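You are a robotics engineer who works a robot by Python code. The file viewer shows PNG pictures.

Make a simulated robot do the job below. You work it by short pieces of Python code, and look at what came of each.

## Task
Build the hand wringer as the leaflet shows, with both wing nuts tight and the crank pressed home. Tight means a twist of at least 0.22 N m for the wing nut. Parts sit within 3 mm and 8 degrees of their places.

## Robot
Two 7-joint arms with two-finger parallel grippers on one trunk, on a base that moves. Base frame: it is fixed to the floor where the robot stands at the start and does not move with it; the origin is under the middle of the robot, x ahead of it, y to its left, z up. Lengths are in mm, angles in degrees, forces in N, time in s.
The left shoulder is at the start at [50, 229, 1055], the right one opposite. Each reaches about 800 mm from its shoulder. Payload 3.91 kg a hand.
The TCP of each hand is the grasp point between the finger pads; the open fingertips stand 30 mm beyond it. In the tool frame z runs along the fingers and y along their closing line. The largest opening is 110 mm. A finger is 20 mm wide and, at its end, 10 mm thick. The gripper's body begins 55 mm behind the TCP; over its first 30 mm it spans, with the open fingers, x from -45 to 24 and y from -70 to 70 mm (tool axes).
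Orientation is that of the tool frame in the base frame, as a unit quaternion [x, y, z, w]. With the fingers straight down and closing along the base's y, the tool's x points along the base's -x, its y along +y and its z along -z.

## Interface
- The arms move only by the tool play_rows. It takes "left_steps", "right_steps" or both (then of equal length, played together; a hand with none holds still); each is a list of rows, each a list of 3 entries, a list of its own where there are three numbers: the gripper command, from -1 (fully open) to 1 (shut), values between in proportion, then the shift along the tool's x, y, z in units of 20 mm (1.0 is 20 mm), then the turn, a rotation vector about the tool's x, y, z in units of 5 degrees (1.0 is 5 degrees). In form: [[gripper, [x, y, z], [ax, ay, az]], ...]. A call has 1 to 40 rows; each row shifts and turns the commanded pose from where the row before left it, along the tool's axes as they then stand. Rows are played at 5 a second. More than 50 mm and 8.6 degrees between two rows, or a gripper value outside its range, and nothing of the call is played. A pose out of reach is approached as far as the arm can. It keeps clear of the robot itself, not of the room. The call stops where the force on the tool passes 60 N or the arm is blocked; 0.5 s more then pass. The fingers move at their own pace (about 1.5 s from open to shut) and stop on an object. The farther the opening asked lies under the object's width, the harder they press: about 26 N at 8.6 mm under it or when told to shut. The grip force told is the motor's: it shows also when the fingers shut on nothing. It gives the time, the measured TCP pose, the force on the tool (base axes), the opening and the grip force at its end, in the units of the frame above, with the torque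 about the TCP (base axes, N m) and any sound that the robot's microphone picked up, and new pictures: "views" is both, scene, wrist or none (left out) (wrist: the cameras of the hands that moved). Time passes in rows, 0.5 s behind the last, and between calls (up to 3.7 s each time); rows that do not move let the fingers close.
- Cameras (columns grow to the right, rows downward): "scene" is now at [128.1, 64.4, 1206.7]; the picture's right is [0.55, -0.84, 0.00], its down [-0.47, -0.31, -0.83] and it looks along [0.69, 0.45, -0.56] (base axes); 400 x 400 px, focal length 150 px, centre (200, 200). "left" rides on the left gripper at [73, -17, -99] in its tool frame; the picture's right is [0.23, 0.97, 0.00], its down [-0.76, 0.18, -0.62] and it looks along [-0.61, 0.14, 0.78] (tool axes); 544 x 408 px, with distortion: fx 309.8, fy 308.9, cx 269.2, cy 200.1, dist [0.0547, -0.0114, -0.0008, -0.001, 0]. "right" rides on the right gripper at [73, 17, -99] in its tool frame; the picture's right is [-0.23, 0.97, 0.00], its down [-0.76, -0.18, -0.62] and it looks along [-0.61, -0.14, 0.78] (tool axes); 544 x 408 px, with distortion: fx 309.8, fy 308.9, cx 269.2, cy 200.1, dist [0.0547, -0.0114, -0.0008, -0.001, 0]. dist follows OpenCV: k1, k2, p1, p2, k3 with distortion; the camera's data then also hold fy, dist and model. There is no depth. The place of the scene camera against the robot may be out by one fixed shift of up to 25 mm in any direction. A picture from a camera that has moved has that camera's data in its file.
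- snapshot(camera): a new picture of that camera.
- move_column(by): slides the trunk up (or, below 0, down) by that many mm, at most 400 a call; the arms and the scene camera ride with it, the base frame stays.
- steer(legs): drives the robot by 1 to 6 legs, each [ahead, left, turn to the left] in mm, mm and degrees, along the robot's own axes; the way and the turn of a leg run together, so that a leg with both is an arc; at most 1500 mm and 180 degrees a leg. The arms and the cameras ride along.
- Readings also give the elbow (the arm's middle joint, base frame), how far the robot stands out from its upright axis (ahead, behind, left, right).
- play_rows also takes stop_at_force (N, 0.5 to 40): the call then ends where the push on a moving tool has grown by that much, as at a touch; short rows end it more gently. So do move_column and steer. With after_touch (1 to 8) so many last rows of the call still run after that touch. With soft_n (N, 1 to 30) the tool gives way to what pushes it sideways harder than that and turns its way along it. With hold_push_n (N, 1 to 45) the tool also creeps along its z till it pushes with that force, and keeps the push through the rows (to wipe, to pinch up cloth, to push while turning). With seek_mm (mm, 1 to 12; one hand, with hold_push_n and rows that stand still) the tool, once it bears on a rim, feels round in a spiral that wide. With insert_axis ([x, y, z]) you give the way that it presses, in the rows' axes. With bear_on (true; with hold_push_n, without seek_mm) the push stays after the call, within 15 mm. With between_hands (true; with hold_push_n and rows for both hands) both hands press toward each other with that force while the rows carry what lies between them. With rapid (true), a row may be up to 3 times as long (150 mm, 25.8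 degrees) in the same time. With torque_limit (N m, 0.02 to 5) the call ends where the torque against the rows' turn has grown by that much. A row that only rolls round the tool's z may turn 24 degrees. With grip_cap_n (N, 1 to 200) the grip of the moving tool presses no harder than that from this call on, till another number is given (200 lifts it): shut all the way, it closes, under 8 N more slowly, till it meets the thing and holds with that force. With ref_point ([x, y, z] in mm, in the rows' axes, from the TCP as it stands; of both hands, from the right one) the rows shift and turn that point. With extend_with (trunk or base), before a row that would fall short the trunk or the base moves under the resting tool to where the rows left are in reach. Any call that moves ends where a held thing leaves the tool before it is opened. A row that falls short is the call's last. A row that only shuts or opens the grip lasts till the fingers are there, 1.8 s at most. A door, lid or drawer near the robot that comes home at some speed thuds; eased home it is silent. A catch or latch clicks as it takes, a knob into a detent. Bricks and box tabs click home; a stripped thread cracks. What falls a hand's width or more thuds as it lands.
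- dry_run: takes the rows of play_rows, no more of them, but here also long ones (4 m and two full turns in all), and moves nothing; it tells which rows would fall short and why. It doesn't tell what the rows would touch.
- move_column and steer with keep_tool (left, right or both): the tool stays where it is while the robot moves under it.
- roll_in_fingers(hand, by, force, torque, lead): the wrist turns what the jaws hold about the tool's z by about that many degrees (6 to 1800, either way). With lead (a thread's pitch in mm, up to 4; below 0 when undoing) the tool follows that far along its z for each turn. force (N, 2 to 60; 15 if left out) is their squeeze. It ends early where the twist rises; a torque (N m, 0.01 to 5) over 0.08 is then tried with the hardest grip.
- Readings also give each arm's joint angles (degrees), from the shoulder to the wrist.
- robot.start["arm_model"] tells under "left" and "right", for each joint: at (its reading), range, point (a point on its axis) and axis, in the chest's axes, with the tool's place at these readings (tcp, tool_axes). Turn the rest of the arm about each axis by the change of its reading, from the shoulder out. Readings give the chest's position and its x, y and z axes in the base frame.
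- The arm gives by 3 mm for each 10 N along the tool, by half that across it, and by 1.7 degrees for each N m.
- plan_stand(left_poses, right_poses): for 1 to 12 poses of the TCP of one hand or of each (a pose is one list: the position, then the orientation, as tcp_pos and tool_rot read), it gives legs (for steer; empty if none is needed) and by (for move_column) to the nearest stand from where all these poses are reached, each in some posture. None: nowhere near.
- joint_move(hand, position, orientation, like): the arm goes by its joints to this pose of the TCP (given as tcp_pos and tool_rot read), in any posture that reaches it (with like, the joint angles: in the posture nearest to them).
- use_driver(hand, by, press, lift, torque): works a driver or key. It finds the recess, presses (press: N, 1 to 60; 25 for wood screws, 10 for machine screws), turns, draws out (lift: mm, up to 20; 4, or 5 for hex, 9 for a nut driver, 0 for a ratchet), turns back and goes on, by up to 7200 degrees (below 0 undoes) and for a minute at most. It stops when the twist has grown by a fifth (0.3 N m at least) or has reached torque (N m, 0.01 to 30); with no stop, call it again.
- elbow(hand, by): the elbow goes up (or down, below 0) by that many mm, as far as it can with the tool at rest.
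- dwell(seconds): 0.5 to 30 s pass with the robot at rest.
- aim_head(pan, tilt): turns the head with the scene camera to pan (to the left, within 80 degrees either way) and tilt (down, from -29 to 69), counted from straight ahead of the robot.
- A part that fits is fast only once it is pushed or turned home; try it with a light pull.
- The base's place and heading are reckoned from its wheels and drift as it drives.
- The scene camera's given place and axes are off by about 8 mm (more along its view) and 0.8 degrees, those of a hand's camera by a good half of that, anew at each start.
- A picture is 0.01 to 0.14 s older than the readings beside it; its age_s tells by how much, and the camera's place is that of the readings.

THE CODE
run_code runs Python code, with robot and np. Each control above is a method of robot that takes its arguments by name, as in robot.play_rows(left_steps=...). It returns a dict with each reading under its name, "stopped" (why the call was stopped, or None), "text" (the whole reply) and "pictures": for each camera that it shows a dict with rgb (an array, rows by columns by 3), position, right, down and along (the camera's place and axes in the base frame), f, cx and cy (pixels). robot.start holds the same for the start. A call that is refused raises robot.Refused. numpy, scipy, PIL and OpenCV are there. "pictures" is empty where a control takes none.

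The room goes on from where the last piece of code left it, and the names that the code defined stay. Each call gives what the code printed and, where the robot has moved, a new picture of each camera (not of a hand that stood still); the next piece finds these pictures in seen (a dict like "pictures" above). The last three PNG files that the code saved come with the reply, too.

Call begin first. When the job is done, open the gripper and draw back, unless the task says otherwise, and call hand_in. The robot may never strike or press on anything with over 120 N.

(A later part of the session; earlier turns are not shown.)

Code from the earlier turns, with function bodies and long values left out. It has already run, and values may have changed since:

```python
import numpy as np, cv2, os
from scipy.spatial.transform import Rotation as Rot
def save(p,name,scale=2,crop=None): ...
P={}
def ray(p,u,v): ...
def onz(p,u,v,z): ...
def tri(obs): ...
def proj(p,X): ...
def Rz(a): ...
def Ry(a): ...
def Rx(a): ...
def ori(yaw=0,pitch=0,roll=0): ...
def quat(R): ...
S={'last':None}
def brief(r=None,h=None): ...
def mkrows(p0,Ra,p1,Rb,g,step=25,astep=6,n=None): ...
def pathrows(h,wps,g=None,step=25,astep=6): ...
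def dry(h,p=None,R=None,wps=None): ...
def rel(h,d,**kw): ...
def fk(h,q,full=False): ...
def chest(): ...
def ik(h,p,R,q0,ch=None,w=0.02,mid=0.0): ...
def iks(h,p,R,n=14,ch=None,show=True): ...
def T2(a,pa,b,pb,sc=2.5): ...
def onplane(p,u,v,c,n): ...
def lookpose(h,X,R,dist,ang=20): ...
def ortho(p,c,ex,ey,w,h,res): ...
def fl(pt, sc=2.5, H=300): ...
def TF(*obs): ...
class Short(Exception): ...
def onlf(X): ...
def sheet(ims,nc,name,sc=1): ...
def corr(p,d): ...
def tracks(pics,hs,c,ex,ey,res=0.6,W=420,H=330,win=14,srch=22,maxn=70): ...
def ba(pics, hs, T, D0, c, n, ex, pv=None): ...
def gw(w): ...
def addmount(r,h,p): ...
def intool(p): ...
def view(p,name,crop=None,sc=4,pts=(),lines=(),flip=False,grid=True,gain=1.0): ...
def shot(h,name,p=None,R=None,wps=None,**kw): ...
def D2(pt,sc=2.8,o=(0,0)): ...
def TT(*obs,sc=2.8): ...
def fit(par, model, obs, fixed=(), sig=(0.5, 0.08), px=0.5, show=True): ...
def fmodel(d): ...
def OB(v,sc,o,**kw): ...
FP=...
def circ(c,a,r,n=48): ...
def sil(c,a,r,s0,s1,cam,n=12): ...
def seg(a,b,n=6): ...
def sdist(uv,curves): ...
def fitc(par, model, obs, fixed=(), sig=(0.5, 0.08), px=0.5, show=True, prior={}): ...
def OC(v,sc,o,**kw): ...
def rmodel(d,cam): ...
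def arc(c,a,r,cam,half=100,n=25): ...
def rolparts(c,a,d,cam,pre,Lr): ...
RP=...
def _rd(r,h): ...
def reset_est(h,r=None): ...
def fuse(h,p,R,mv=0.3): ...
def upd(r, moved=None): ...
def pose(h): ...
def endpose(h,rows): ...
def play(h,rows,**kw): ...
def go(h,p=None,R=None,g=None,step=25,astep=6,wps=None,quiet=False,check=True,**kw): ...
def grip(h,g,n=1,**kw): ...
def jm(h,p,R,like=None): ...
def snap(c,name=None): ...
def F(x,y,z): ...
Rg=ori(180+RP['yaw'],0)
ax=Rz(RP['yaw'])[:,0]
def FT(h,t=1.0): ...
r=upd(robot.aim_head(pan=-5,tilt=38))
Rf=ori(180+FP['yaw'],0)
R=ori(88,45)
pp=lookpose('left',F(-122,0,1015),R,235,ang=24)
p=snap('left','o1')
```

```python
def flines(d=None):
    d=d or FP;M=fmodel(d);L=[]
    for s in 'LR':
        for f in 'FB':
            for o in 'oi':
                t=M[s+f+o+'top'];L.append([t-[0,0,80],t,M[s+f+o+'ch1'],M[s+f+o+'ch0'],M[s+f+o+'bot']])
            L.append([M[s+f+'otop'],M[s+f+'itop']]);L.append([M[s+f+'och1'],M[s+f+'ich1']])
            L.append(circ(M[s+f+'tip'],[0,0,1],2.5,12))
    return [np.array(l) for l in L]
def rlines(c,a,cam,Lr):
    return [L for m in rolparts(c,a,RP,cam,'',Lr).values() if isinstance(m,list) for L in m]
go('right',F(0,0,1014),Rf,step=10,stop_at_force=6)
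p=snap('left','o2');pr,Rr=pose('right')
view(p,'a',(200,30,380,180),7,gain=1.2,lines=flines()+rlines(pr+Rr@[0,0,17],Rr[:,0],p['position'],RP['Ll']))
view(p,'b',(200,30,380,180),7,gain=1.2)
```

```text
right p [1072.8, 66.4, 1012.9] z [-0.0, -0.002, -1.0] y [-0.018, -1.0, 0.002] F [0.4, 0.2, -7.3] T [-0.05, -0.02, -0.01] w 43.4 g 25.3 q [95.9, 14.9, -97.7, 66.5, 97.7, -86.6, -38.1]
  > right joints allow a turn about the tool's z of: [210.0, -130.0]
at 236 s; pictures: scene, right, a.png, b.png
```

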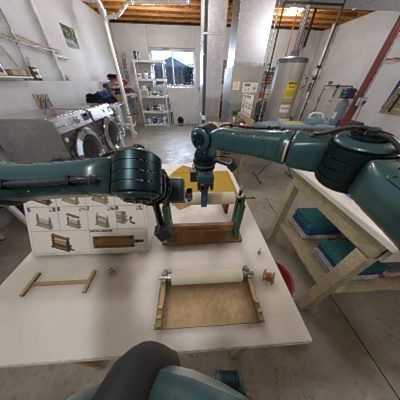

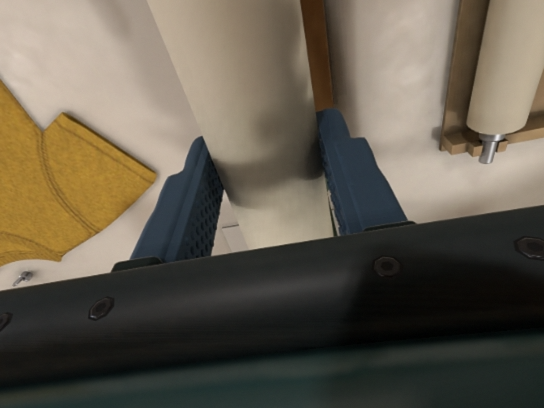

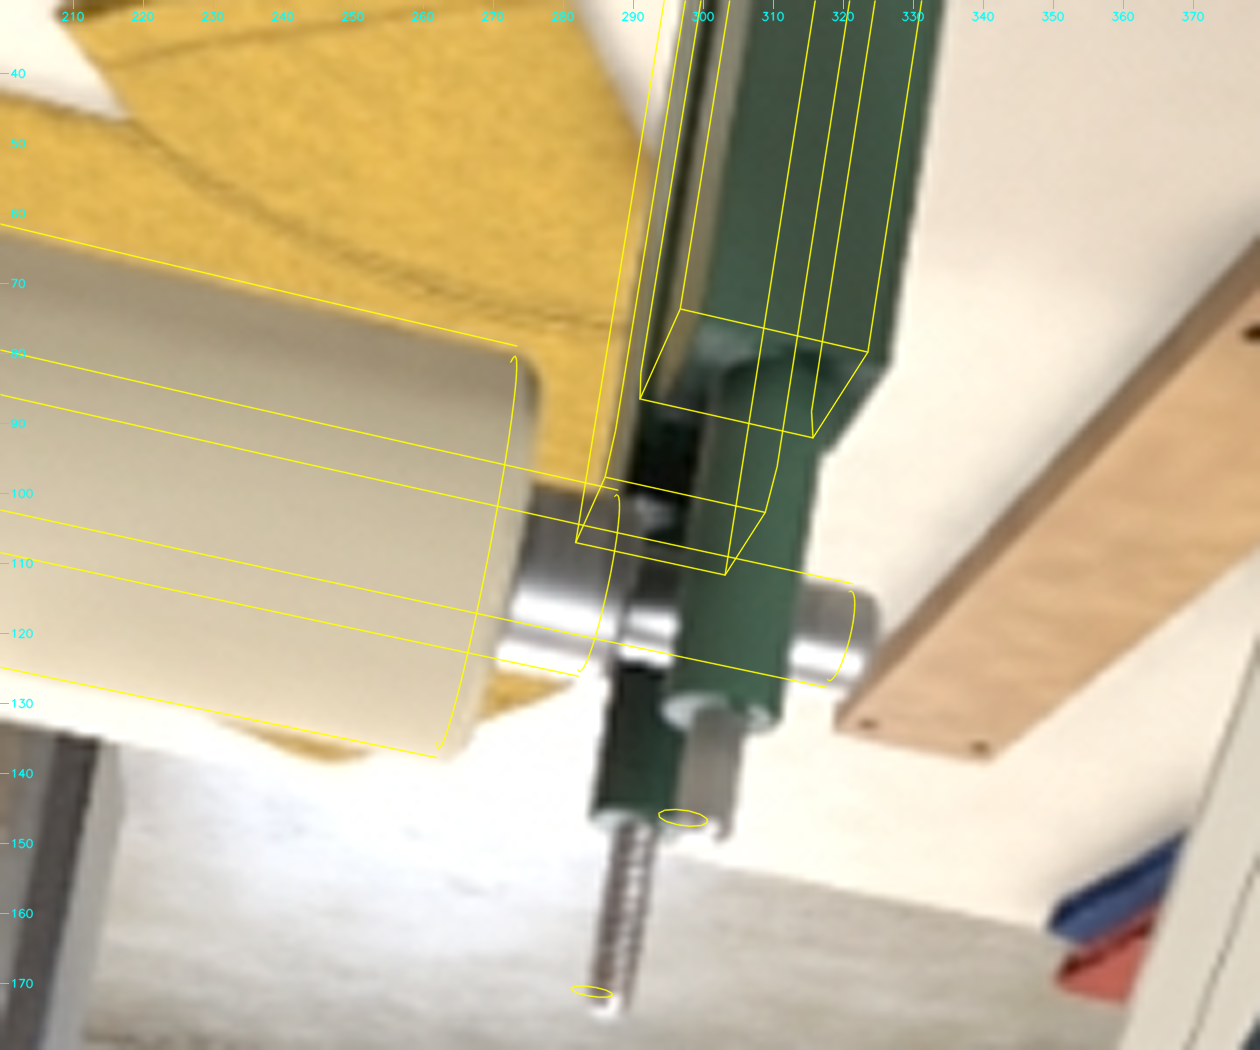

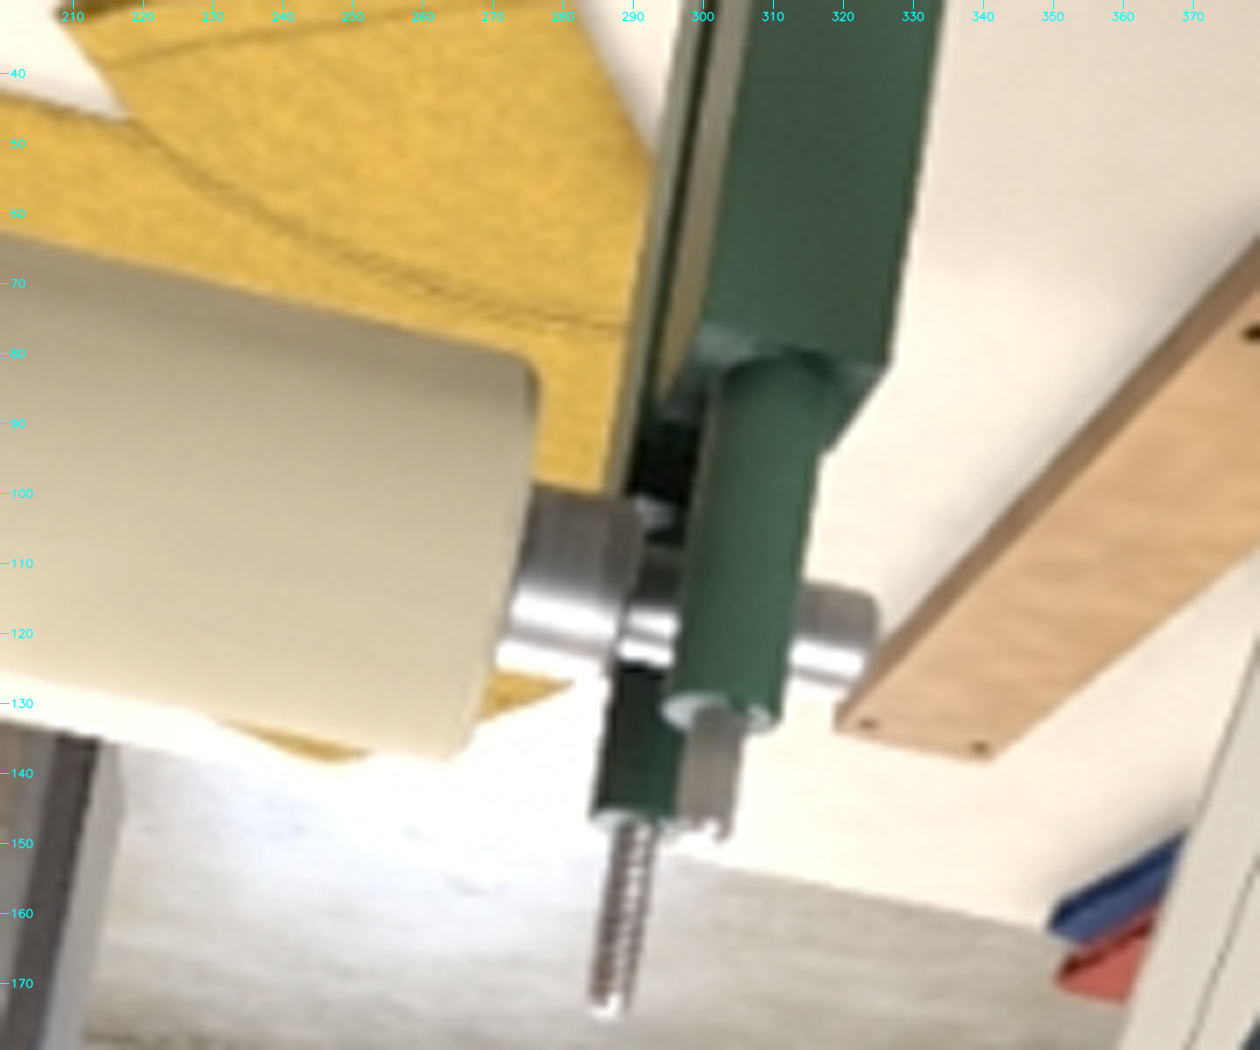

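```python
f0,t0=FT('right');print(f0,t0)
go('right',F(0.5,0,1013),Rf,quiet=True)
go('right',F(0.5,0,980),Rf,step=2.5,stop_at_force=4)
print(FT('right'))
p=snap('left','o3');view(p,'b',(200,0,380,150),7,gain=1.2)
```

```text
[-0.5  0.5 -7.2] [ 0.04  0.05 -0.03]
right p [1072.8, 65.0, 978.4] z [0.0, -0.0, -1.0] y [-0.016, -1.0, 0.0] F [0.9, 2.1, -6.5] T [0.05, 0.1, 0.07] w 43.4 g 25.7 q [92.6, 15.2, -98.5, 67.0, 95.3, -83.8, -37.8]
  > right joints allow a turn about the tool's z of: [210.0, -130.0]
(array([ 1.5,  1.9, -7.8]), array([0.03, 0.  , 0.05]))
at 242 s; pictures: scene, right, b.png
```

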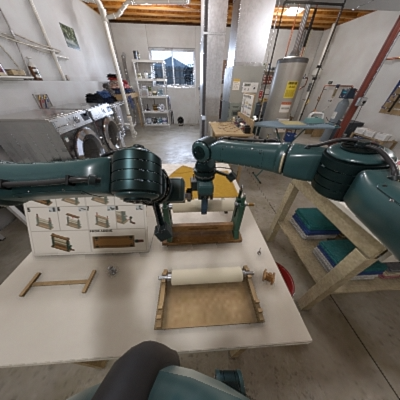

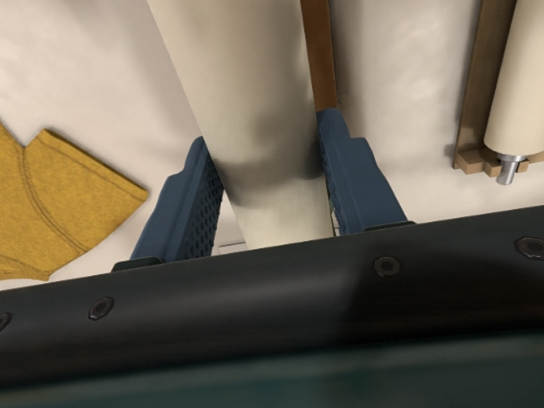

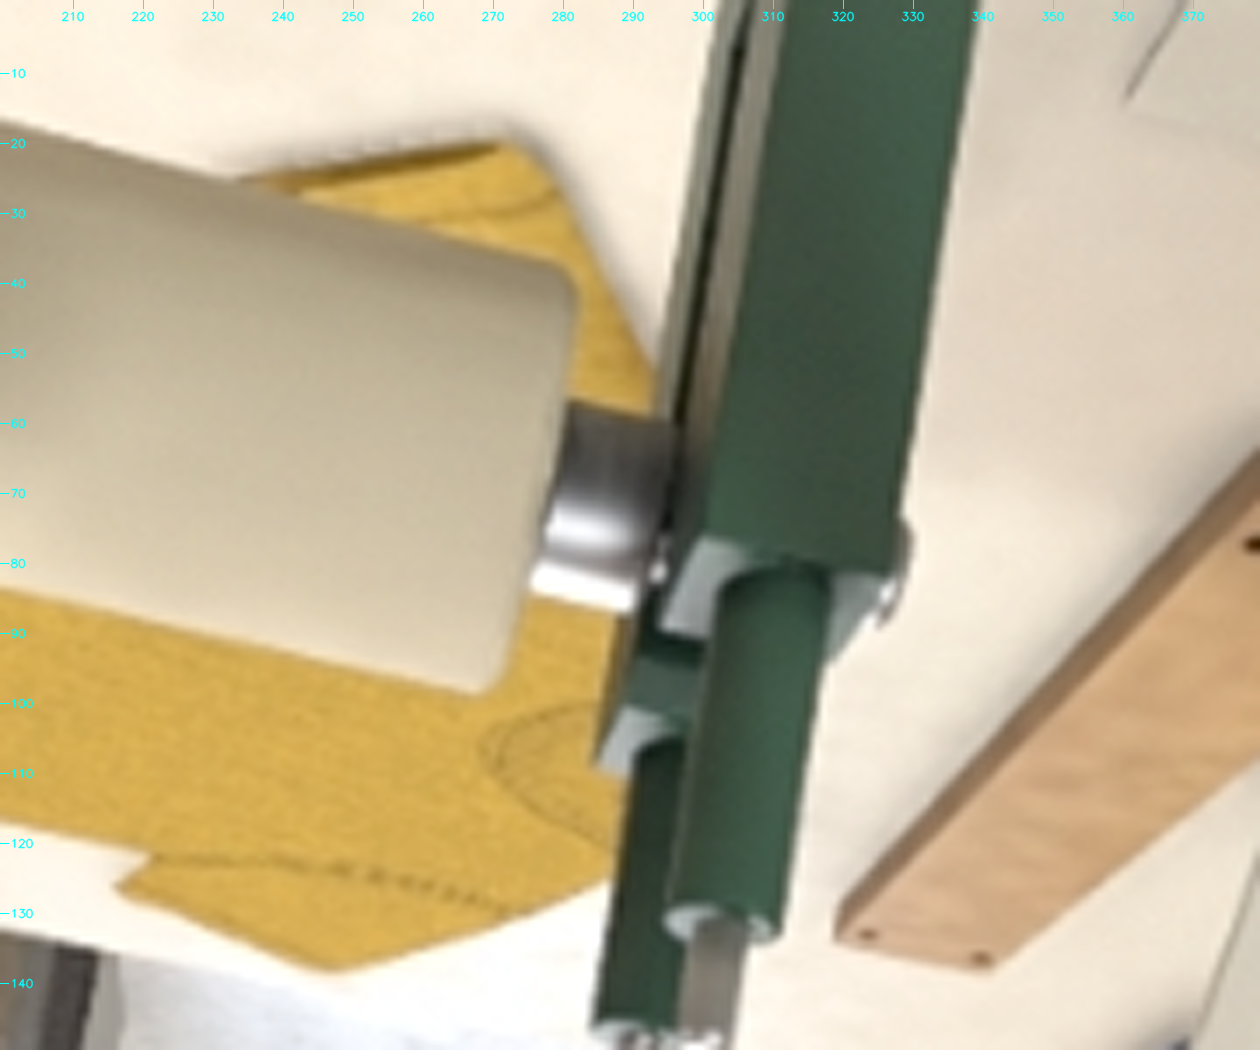

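```python
go('right',F(0.7,0.5,935),Rf,step=4,stop_at_force=5)
print(FT('right'))
if not S['last']['stopped']:
    go('right',F(0.7,0.5,917),Rf,step=1.2,stop_at_force=5)
    print(FT('right'),pose('right')[0])
```

```text
right p [1072.1, 64.5, 978.7] z [-0.002, 0.0, -1.0] y [-0.016, -1.0, 0.0] F [-1.2, 1.8, -7.4] T [0.05, 0.03, -0.06] w 43.4 g 25.5 q [92.4, 15.2, -98.3, 67.0, 95.2, -83.8, -37.8]
STOPPED: stopped in row 2 (right hand): the force on the tool changed by as much as was asked; the commanded pose now lies on the row's line, as far along as the tool got
  > right joints allow a turn about the tool's z of: [210.0, -130.0]
  > stopped in row 2 (right hand): the force on the tool changed by as much as was asked; the commanded pose now lies on the row's line, as far along as the tool got
(array([-0.5,  4. , -7.1]), array([ 0.02, -0.01,  0.  ]))
right p [1072.4, 66.3, 975.3] z [-0.002, 0.0, -1.0] y [-0.016, -1.0, 0.0] F [-0.6, 3.2, -9.7] T [0.06, 0.0, 0.03] w 43.4 g 25.8 q [92.0, 15.1, -98.4, 66.9, 94.9, -83.5, -37.8]
STOPPED: stopped in row 4 (right hand): the force on the tool changed by as much as was asked; the commanded pose now lies on the row's line, as far along as the tool got
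  > right joints allow a turn about the tool's z of: [210.0, -130.0]
  > stopped in row 4 (right hand): the force on the tool changed by as much as was asked; the commanded pose now lies on the row's line, as far along as the tool got
(array([-1.1,  3.3, -9.4]), array([0.07, 0.03, 0.05])) [1072.4   66.3  975.3]
at 246 s; pictures: scene, right
```

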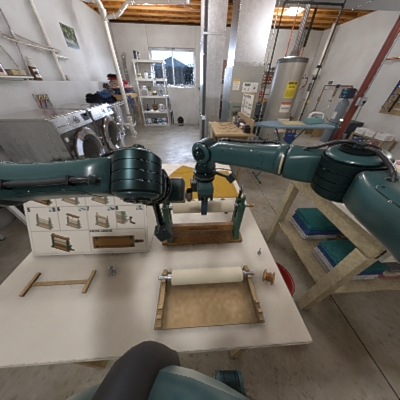

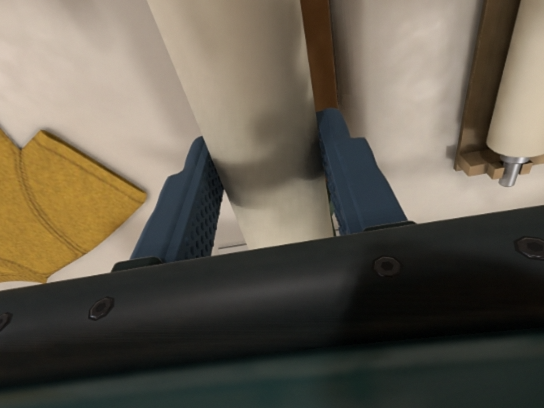

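```python
def nud(h,d,rot=None,**kw):
    p,R=pose(h); R1=R if rot is None else Rot.from_rotvec(np.radians(rot)).as_matrix()@R
    kw.setdefault('step',3);kw.setdefault('astep',1.5)
    return go(h,p+np.array(d,float),R1,check=False,quiet=True,**kw)
for i in range(2):
    nud('right',[0,0.6,0]);print(FT('right'),S['last']['right_tcp_pos'])
p=snap('left','o3');view(p,'b',(200,0,380,150),7,gain=1.2)
```

```text
(array([-0.8,  0.1, -7.1]), array([ 0.  ,  0.01, -0.03])) [1073.9, 65.7, 977.9]
(array([-0.7, -0.1, -7.5]), array([0.  , 0.03, 0.02])) [1073.9, 66.1, 978.2]
at 250 s; pictures: scene, b.png
```

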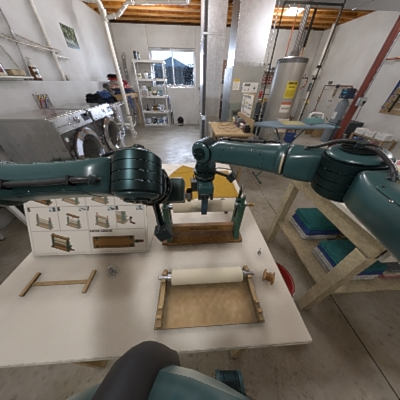

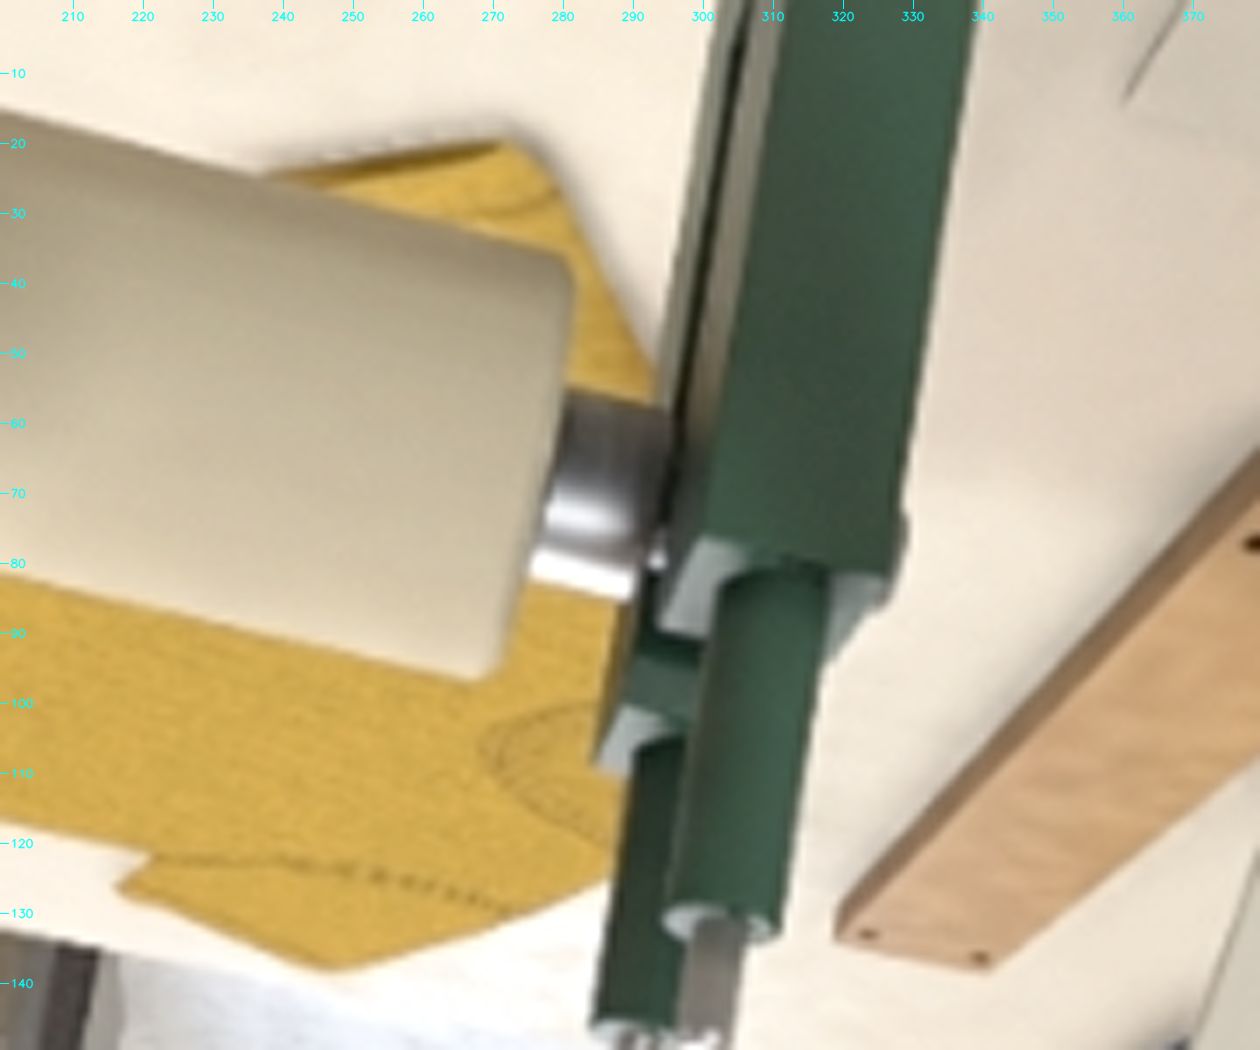

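```python
def descend(h,zend,w,stage=12,step=3,lim=8,gain=0.15,seat=4,verbose=True):
    # w: resting z force of the load
    for i in range(20):
        z=pose(h)[0][2]
        if z<=zend+0.3: break
        r=nud(h,[0,0,-min(stage,z-zend)],step=step,stop_at_force=lim);st=r['stopped']
        f,t=FT(h,0.6)
        if verbose: print(pose(h)[0],'F',f,'T',t,'stop' if st else '')
        if f[2]-w>seat: return True
        side=np.array([f[0],f[1],0]);side[np.abs(side)<1.3]=0
        if side.any(): nud(h,np.clip(side*gain,-0.8,0.8))
        elif st: return None
    return False
print(descend('right',930,-7.3))
```

```text
[1073.82   66.4   965.38] F [ 0.1 -0.3 -6.9] T [-0.03  0.02 -0.01] 
[1073.79   66.58  953.29] F [-0.2 -1.3 -7.8] T [-0.01  0.02 -0.02] 
[1073.98   66.55  941.26] F [-1.1 -0.2 -7.7] T [ 0.01 -0.02  0.03] 
[1074.24   66.6   929.85] F [-0.1 -0.3 -6.9] T [ 0.   -0.02  0.01] 
False
at 258 s; pictures: scene, right
```

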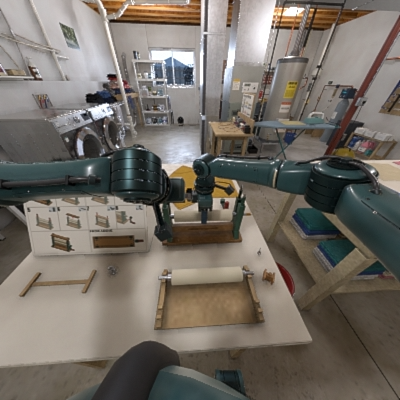

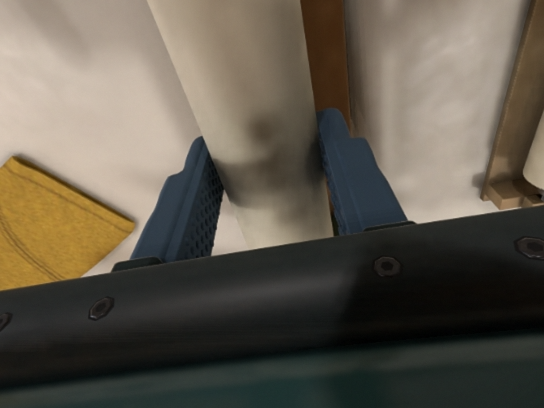

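```python
print(descend('right',916,-7.3,stage=2,step=1,lim=8,seat=5))
```

```text
[1074.08   66.69  927.78] F [-0.2  0.4 -7.1] T [ 0.   -0.01  0.  ] 
[1073.81   66.65  925.78] F [-0.3  0.3 -6.6] T [-0.03 -0.02  0.01] 
[1073.78   66.38  923.63] F [ 0.2 -0.5 -7.5] T [-0.01  0.03 -0.02] 
[1073.51   66.26  921.71] F [ 0.   0.4 -7.3] T [ 0.01  0.03 -0.01] 
[1073.4    66.23  919.89] F [ 0.1 -1.3 -2.1] T [ 0.02 -0.01 -0.01] 
True
at 264 s; pictures: scene, right
```

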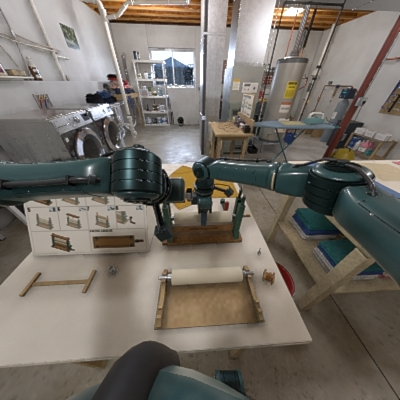

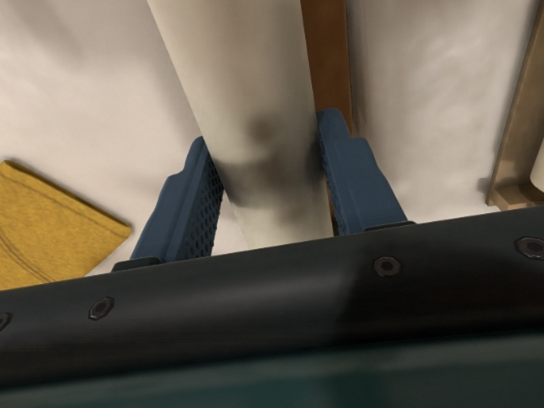

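```python
nud('right',[0,0,-0.5]);print(FT('right'))
grip('right',gw(66),3)
rel('right',[0,0,170],step=15,quiet=True)
pObs,RObs=pose('left')
go('left',wps=[([860,-45,1105],ori(90,35)),([770,-45,1110],ori(90,25))])
cB=np.array([RP['x2'],RP['y2'],RP['z']])
shot('right','r6',wps=[([1075,-40,1090],Rg),(cB+[0,0,130],Rg)])
p=P['r6'];view(p,'a',(100,0,460,260),3.5,lines=rlines(cB,ax,p['position'],RP['Ls']))
```

```text
(array([-0.2, -0.5, -0.3]), array([-0.04,  0.03,  0.01]))
left p [770.9, -45.2, 1108.3] z [0.001, 0.425, -0.905] y [-1.0, 0.006, 0.001] F [0.1, 0.9, -0.6] T [-0.03, -0.01, -0.01] w 109.9 g 0.0 q [93.0, 58.7, -72.8, 122.0, 79.3, -94.3, 61.0]
  > left joints allow a turn about the tool's z of: [230.0, -110.0]
at 277 s; pictures: scene, right, left, a.png
```

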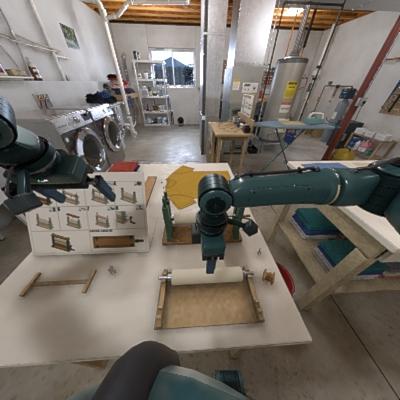

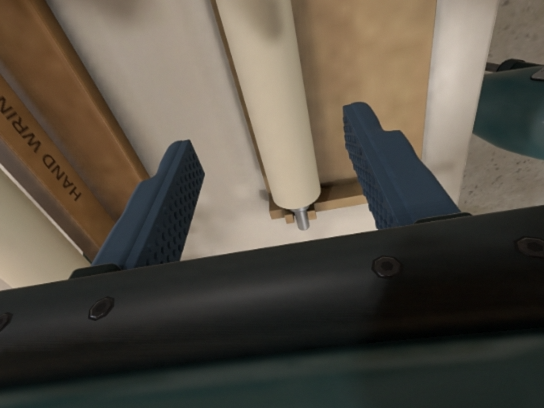

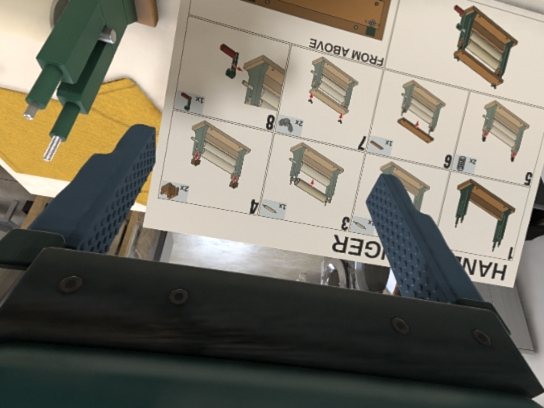

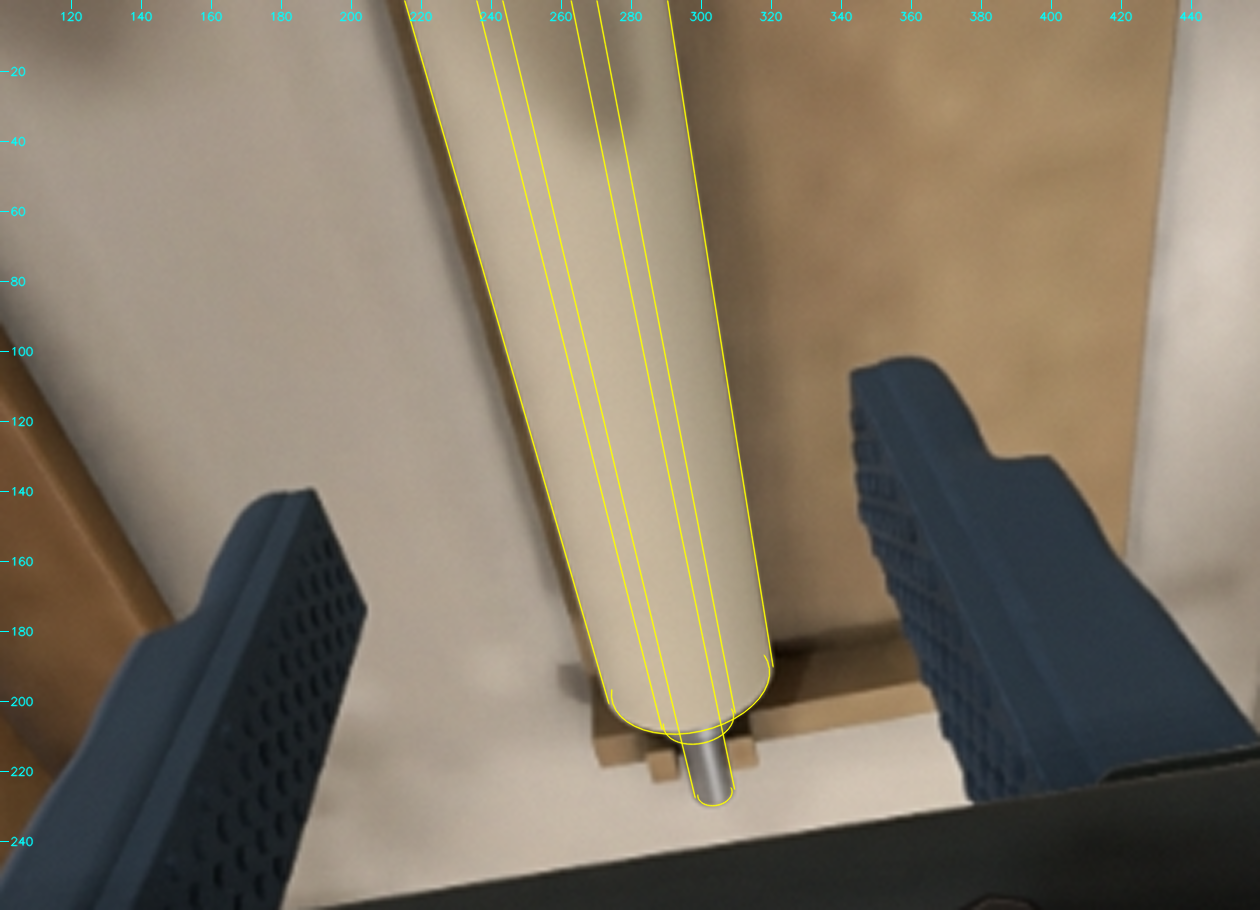

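```python
go('right',cB+[0,0,65],Rg,quiet=True)
r=go('right',cB+[0,0,17],Rg,step=8,stop_at_force=8,quiet=True);assert not r['stopped']
grip('right',1,3);print(FT('right'),S['last']['right_width'],pose('right')[0])
rel('right',[0,0,30],step=6,quiet=True);print(FT('right'))
go('right',wps=[([1071,-124,1095],Rf),(F(0,0.5,1095),Rf)],step=20,quiet=True)
r=go('right',F(0.3,0.6,1014),Rf,step=10,stop_at_force=6)
go('left',wps=[([860,-45,1105],ori(90,35)),(pObs,RObs)],quiet=True)
p=snap('left','o4');pr,Rr=pose('right')
view(p,'a',(200,30,380,180),7,gain=1.2,lines=flines()+rlines(pr+Rr@[0,0,17],Rr[:,0],p['position'],RP['Ls']))
```

```text
(array([-0.2, -0.2, -0.5]), array([ 0.  ,  0.03, -0.03])) 43.5 [1070.82 -124.21  850.88]
(array([ 0.2, -0.5, -6.9]), array([ 0.  , -0.02,  0.02]))
right p [1074.3, 65.6, 1013.7] z [-0.0, -0.004, -1.0] y [-0.014, -1.0, 0.004] F [0.3, 0.7, -7.1] T [0.04, -0.01, 0.02] w 43.5 g 26.0 q [91.4, 15.5, -88.0, 66.8, 90.4, -92.9, -37.8]
  > right joints allow a turn about the tool's z of: [210.0, -130.0]
at 298 s; pictures: scene, right, left, a.png
```

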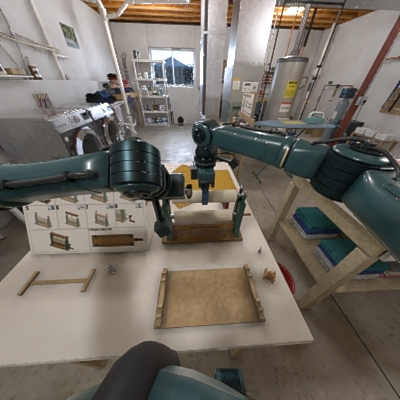

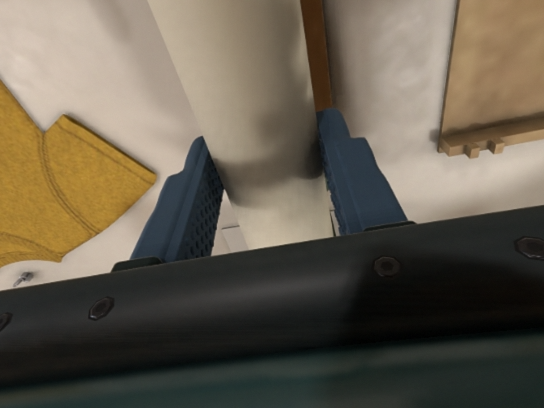

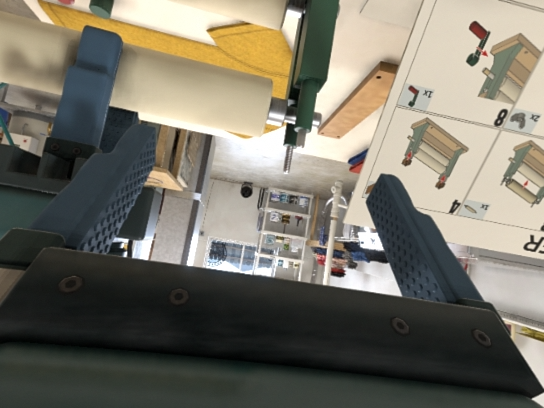

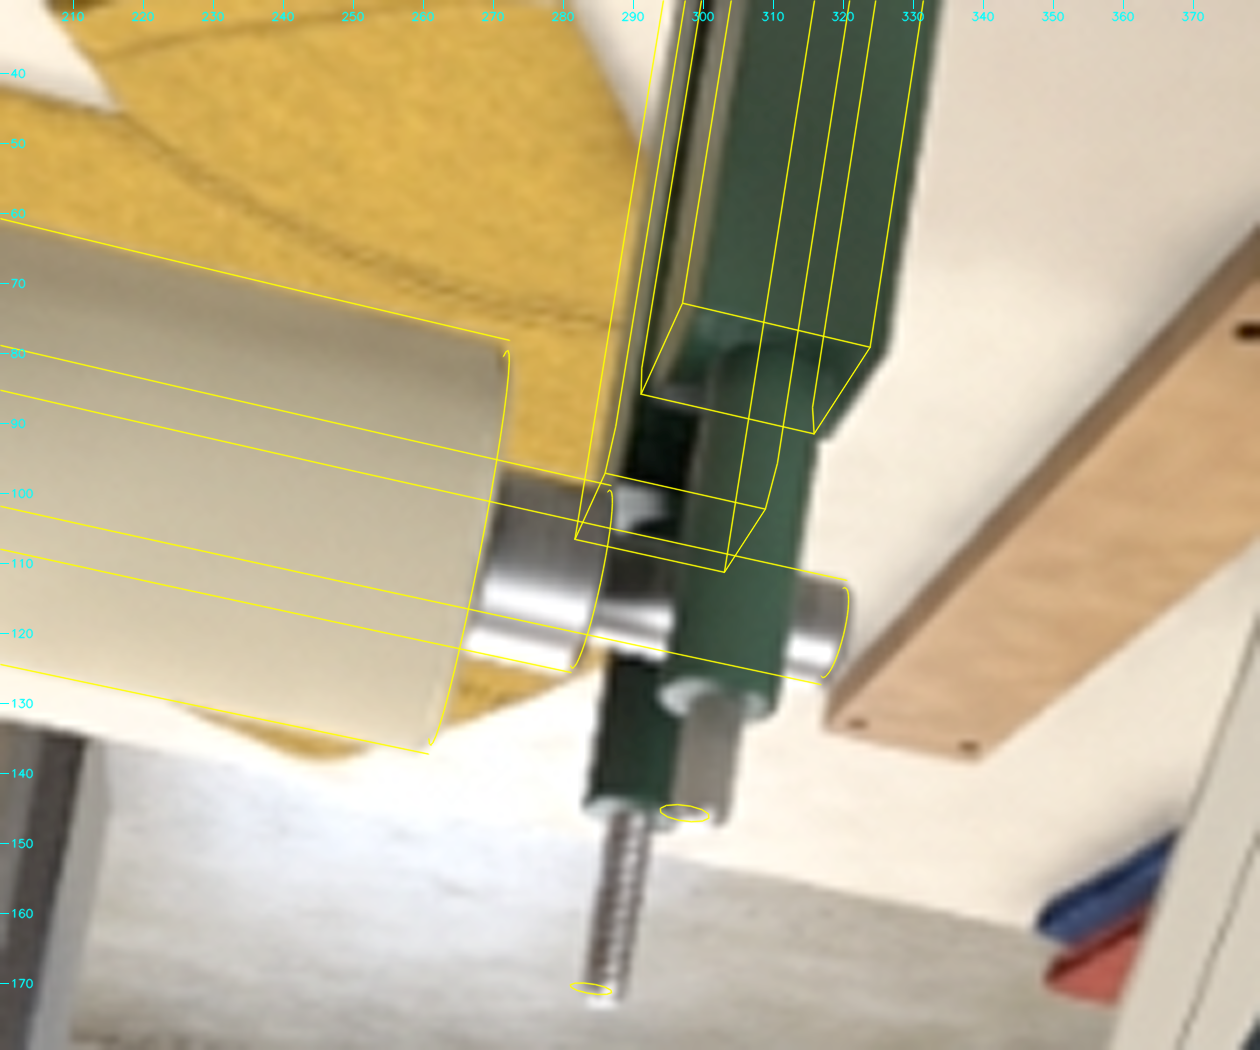

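```python
nud('right',[-1.2,0,0]);f0,t0=FT('right');print(f0)
print(descend('right',972,-7.0,stage=10,step=2,lim=6))
p=snap('left','o3');view(p,'b',(200,0,380,150),7,gain=1.2)
```

```text
[ 0.3 -0.4 -7.7]
[1073.27   65.86 1003.92] F [-0.2 -0.5 -7.2] T [-0.01  0.   -0.01] 
[1073.76   65.73  994.28] F [-0.3 -0.4 -7. ] T [0.02 0.01 0.  ] 
[1073.68   65.73  984.03] F [-1.  -0.2 -6.9] T [ 0.    0.   -0.02] 
[1073.61   65.84  974.38] F [ 0.2  0.3 -6.9] T [0.02 0.   0.03] 
[1073.67   65.97  971.82] F [ 0.4  0.1 -7.5] T [0.01 0.   0.01] 
False
at 308 s; pictures: scene, right, b.png
```

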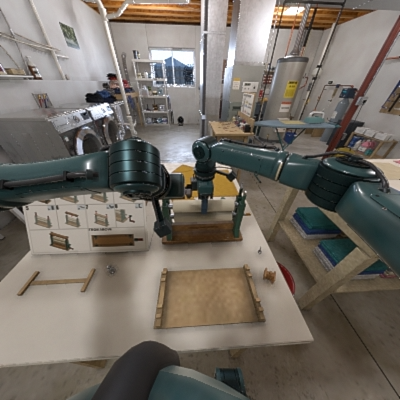

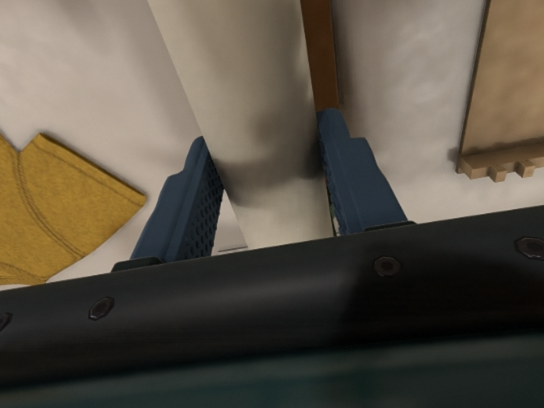

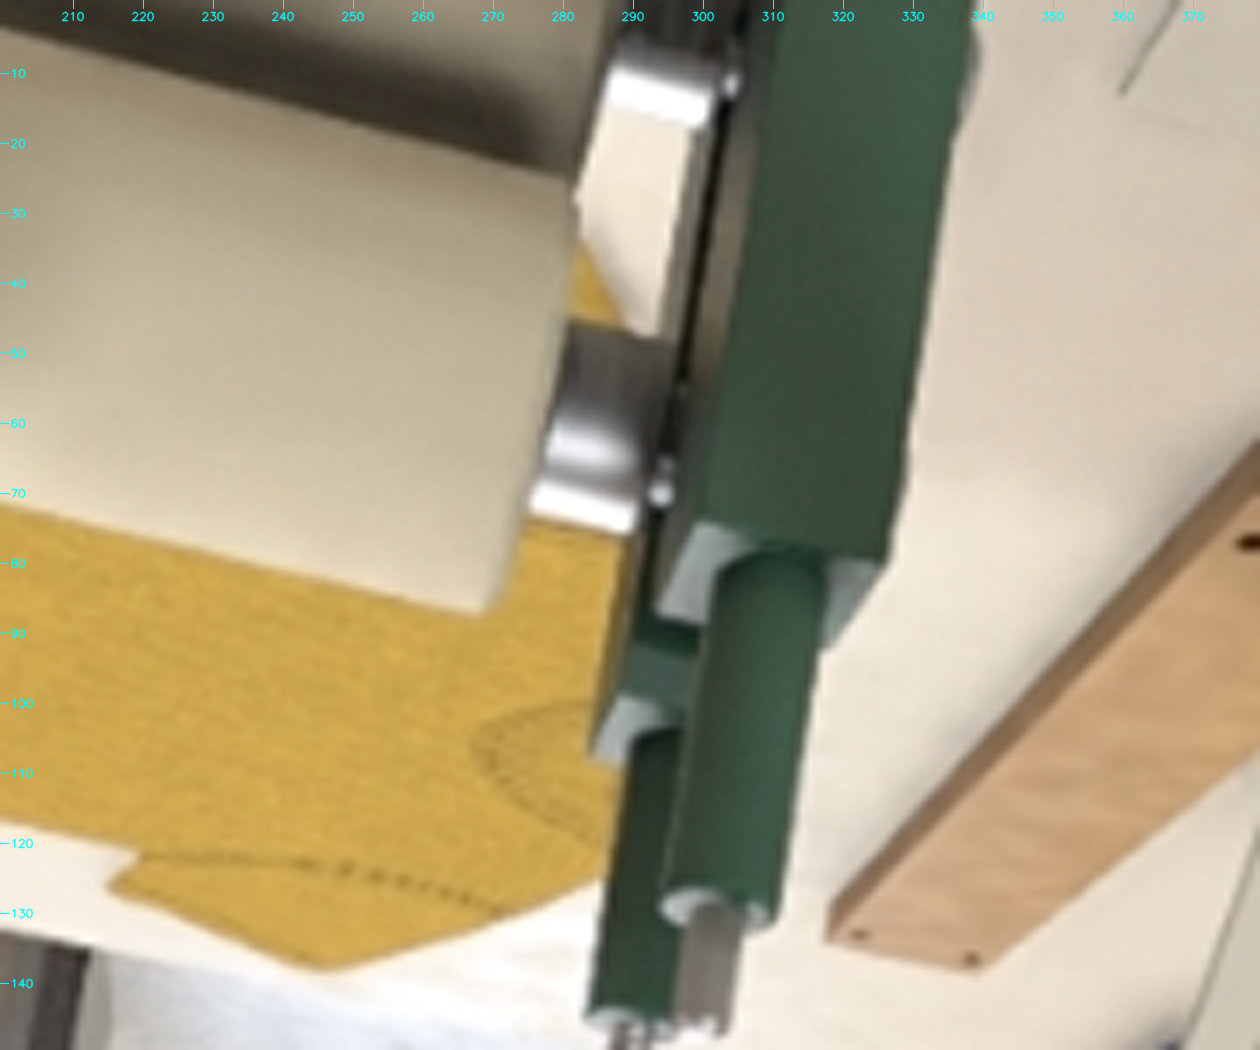

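```python
ok=descend('right',959,-7.1,stage=2,step=1,lim=8,seat=4.5);print(ok)
assert ok
grip('right',gw(66),3)
rel('right',[0,0,130],step=15,quiet=True)
go('left',wps=[([860,-45,1105],ori(90,35)),([740,-60,1110],ori(90,20))],quiet=True)
R=ori(165,-5)
shot('right','b1',wps=[([1200,-90,1090],ori(175,0)),(lookpose('right',[1293,-135,820],R,200),R)],g=-1)
R=ori(75,25)
shot('right','b2',wps=[([1300,-150,950],ori(120,10)),(lookpose('right',[1293,-135,820],R,215),R)])
brief(h='right')
view(P['b1'],'a',(170,20,370,180),6,gain=1.2);view(P['b2'],'b',(170,20,370,180),6,gain=1.2)
```

```text
[1073.62   65.89  970.02] F [ 0.8 -1.  -7.6] T [-0.03 -0.03 -0.03] 
[1073.59   65.78  968.08] F [ 0.   1.2 -7.1] T [ 0.   -0.02 -0.03] 
[1073.61   65.68  966.07] F [-0.2  2.  -5.9] T [ 0.03  0.   -0.01] 
[1073.73   65.8   964.32] F [ 2.6 -0.5 -3.2] T [-0.04  0.03  0.01] 
[1074.25   64.74  965.2 ] F [ 1.2 -0.1  2.4] T [-0.01  0.01  0.02] 
True
Traceback (most recent call last):
  File "code52", line 10, in <module>
    shot('right','b2',wps=[([1300,-150,950],ori(120,10)),(lookpose('right',[1293,-135,820],R,215),R)])
    ~~~~^^^^^^^^^^^^^^^^^^^^^^^^^^^^^^^^^^^^^^^^^^^^^^^^^^^^^^^^^^^^^^^^^^^^^^^^^^^^^^^^^^^^^^^^^^^^^^
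  File "code30", line 3, in shot
    go(h,p,R,wps=wps,quiet=True,**kw); upd(robot.dwell(seconds=0.5)); return snap(h,name)
    ~~^^^^^^^^^^^^^^^^^^^^^^^^^^^^^^^
  File "code37", line 39, in go
    if 'short' in t: raise Short(t)
                     ^^^^^^^^^^^^^^
Short: right hand would fall short: row 11, 12 (row 11: joint 4 at its end (1 is at the shoulder); short by 10.0 mm and 8.0 degrees; the last pose is in reach with the trunk moved by 50.0 mm; with extend_with the robot looks for a place from which the rows are in reach)
at 327 s; pictures: scene, right, left
```

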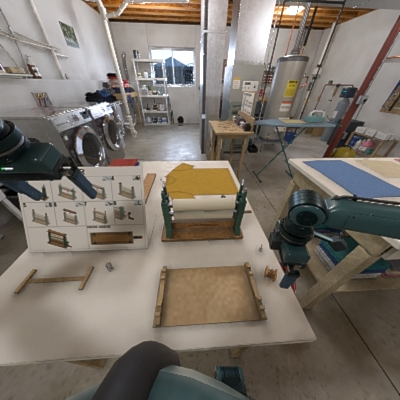

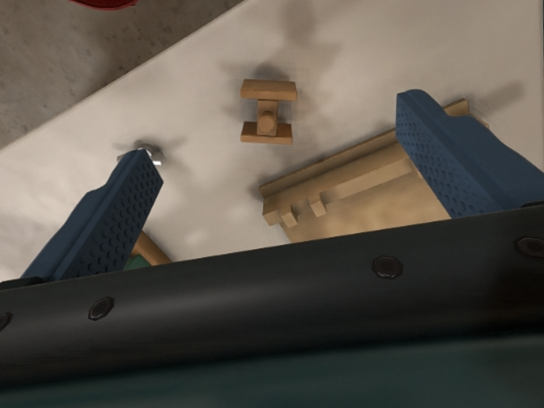

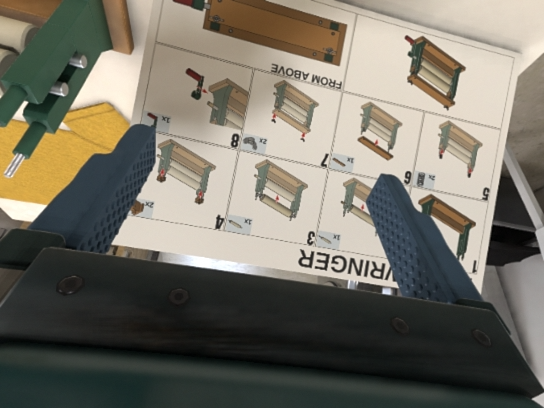

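```python
R=ori(72,8)
shot('right','b2',wps=[([1300,-130,950],ori(120,5)),(lookpose('right',[1293,-135,820],R,200,ang=27),R)])
brief(h='right')
view(P['b1'],'a',(210,50,330,160),10,gain=1.2)
u,v=proj(P['b2'],[1293,-135,820])[0].astype(int);print(u,v);cb2=(u-60,v-55,u+60,v+55)
view(P['b2'],'b',cb2,10,gain=1.2)
view(P['r2'],'c',(210,70,330,180),10,gain=1.2)
```

```text
right p [1277.7, -159.0, 894.4] z [0.048, 0.128, -0.991] y [-0.949, 0.315, -0.005] F [-0.3, 0.3, -0.3] T [0.01, 0.0, 0.0] w 109.8 g 0.1 q [72.6, 72.7, -92.6, 133.7, 64.7, -78.9, 82.4]
264 131
at 332 s; pictures: scene, right, a.png, b.png, c.png
```

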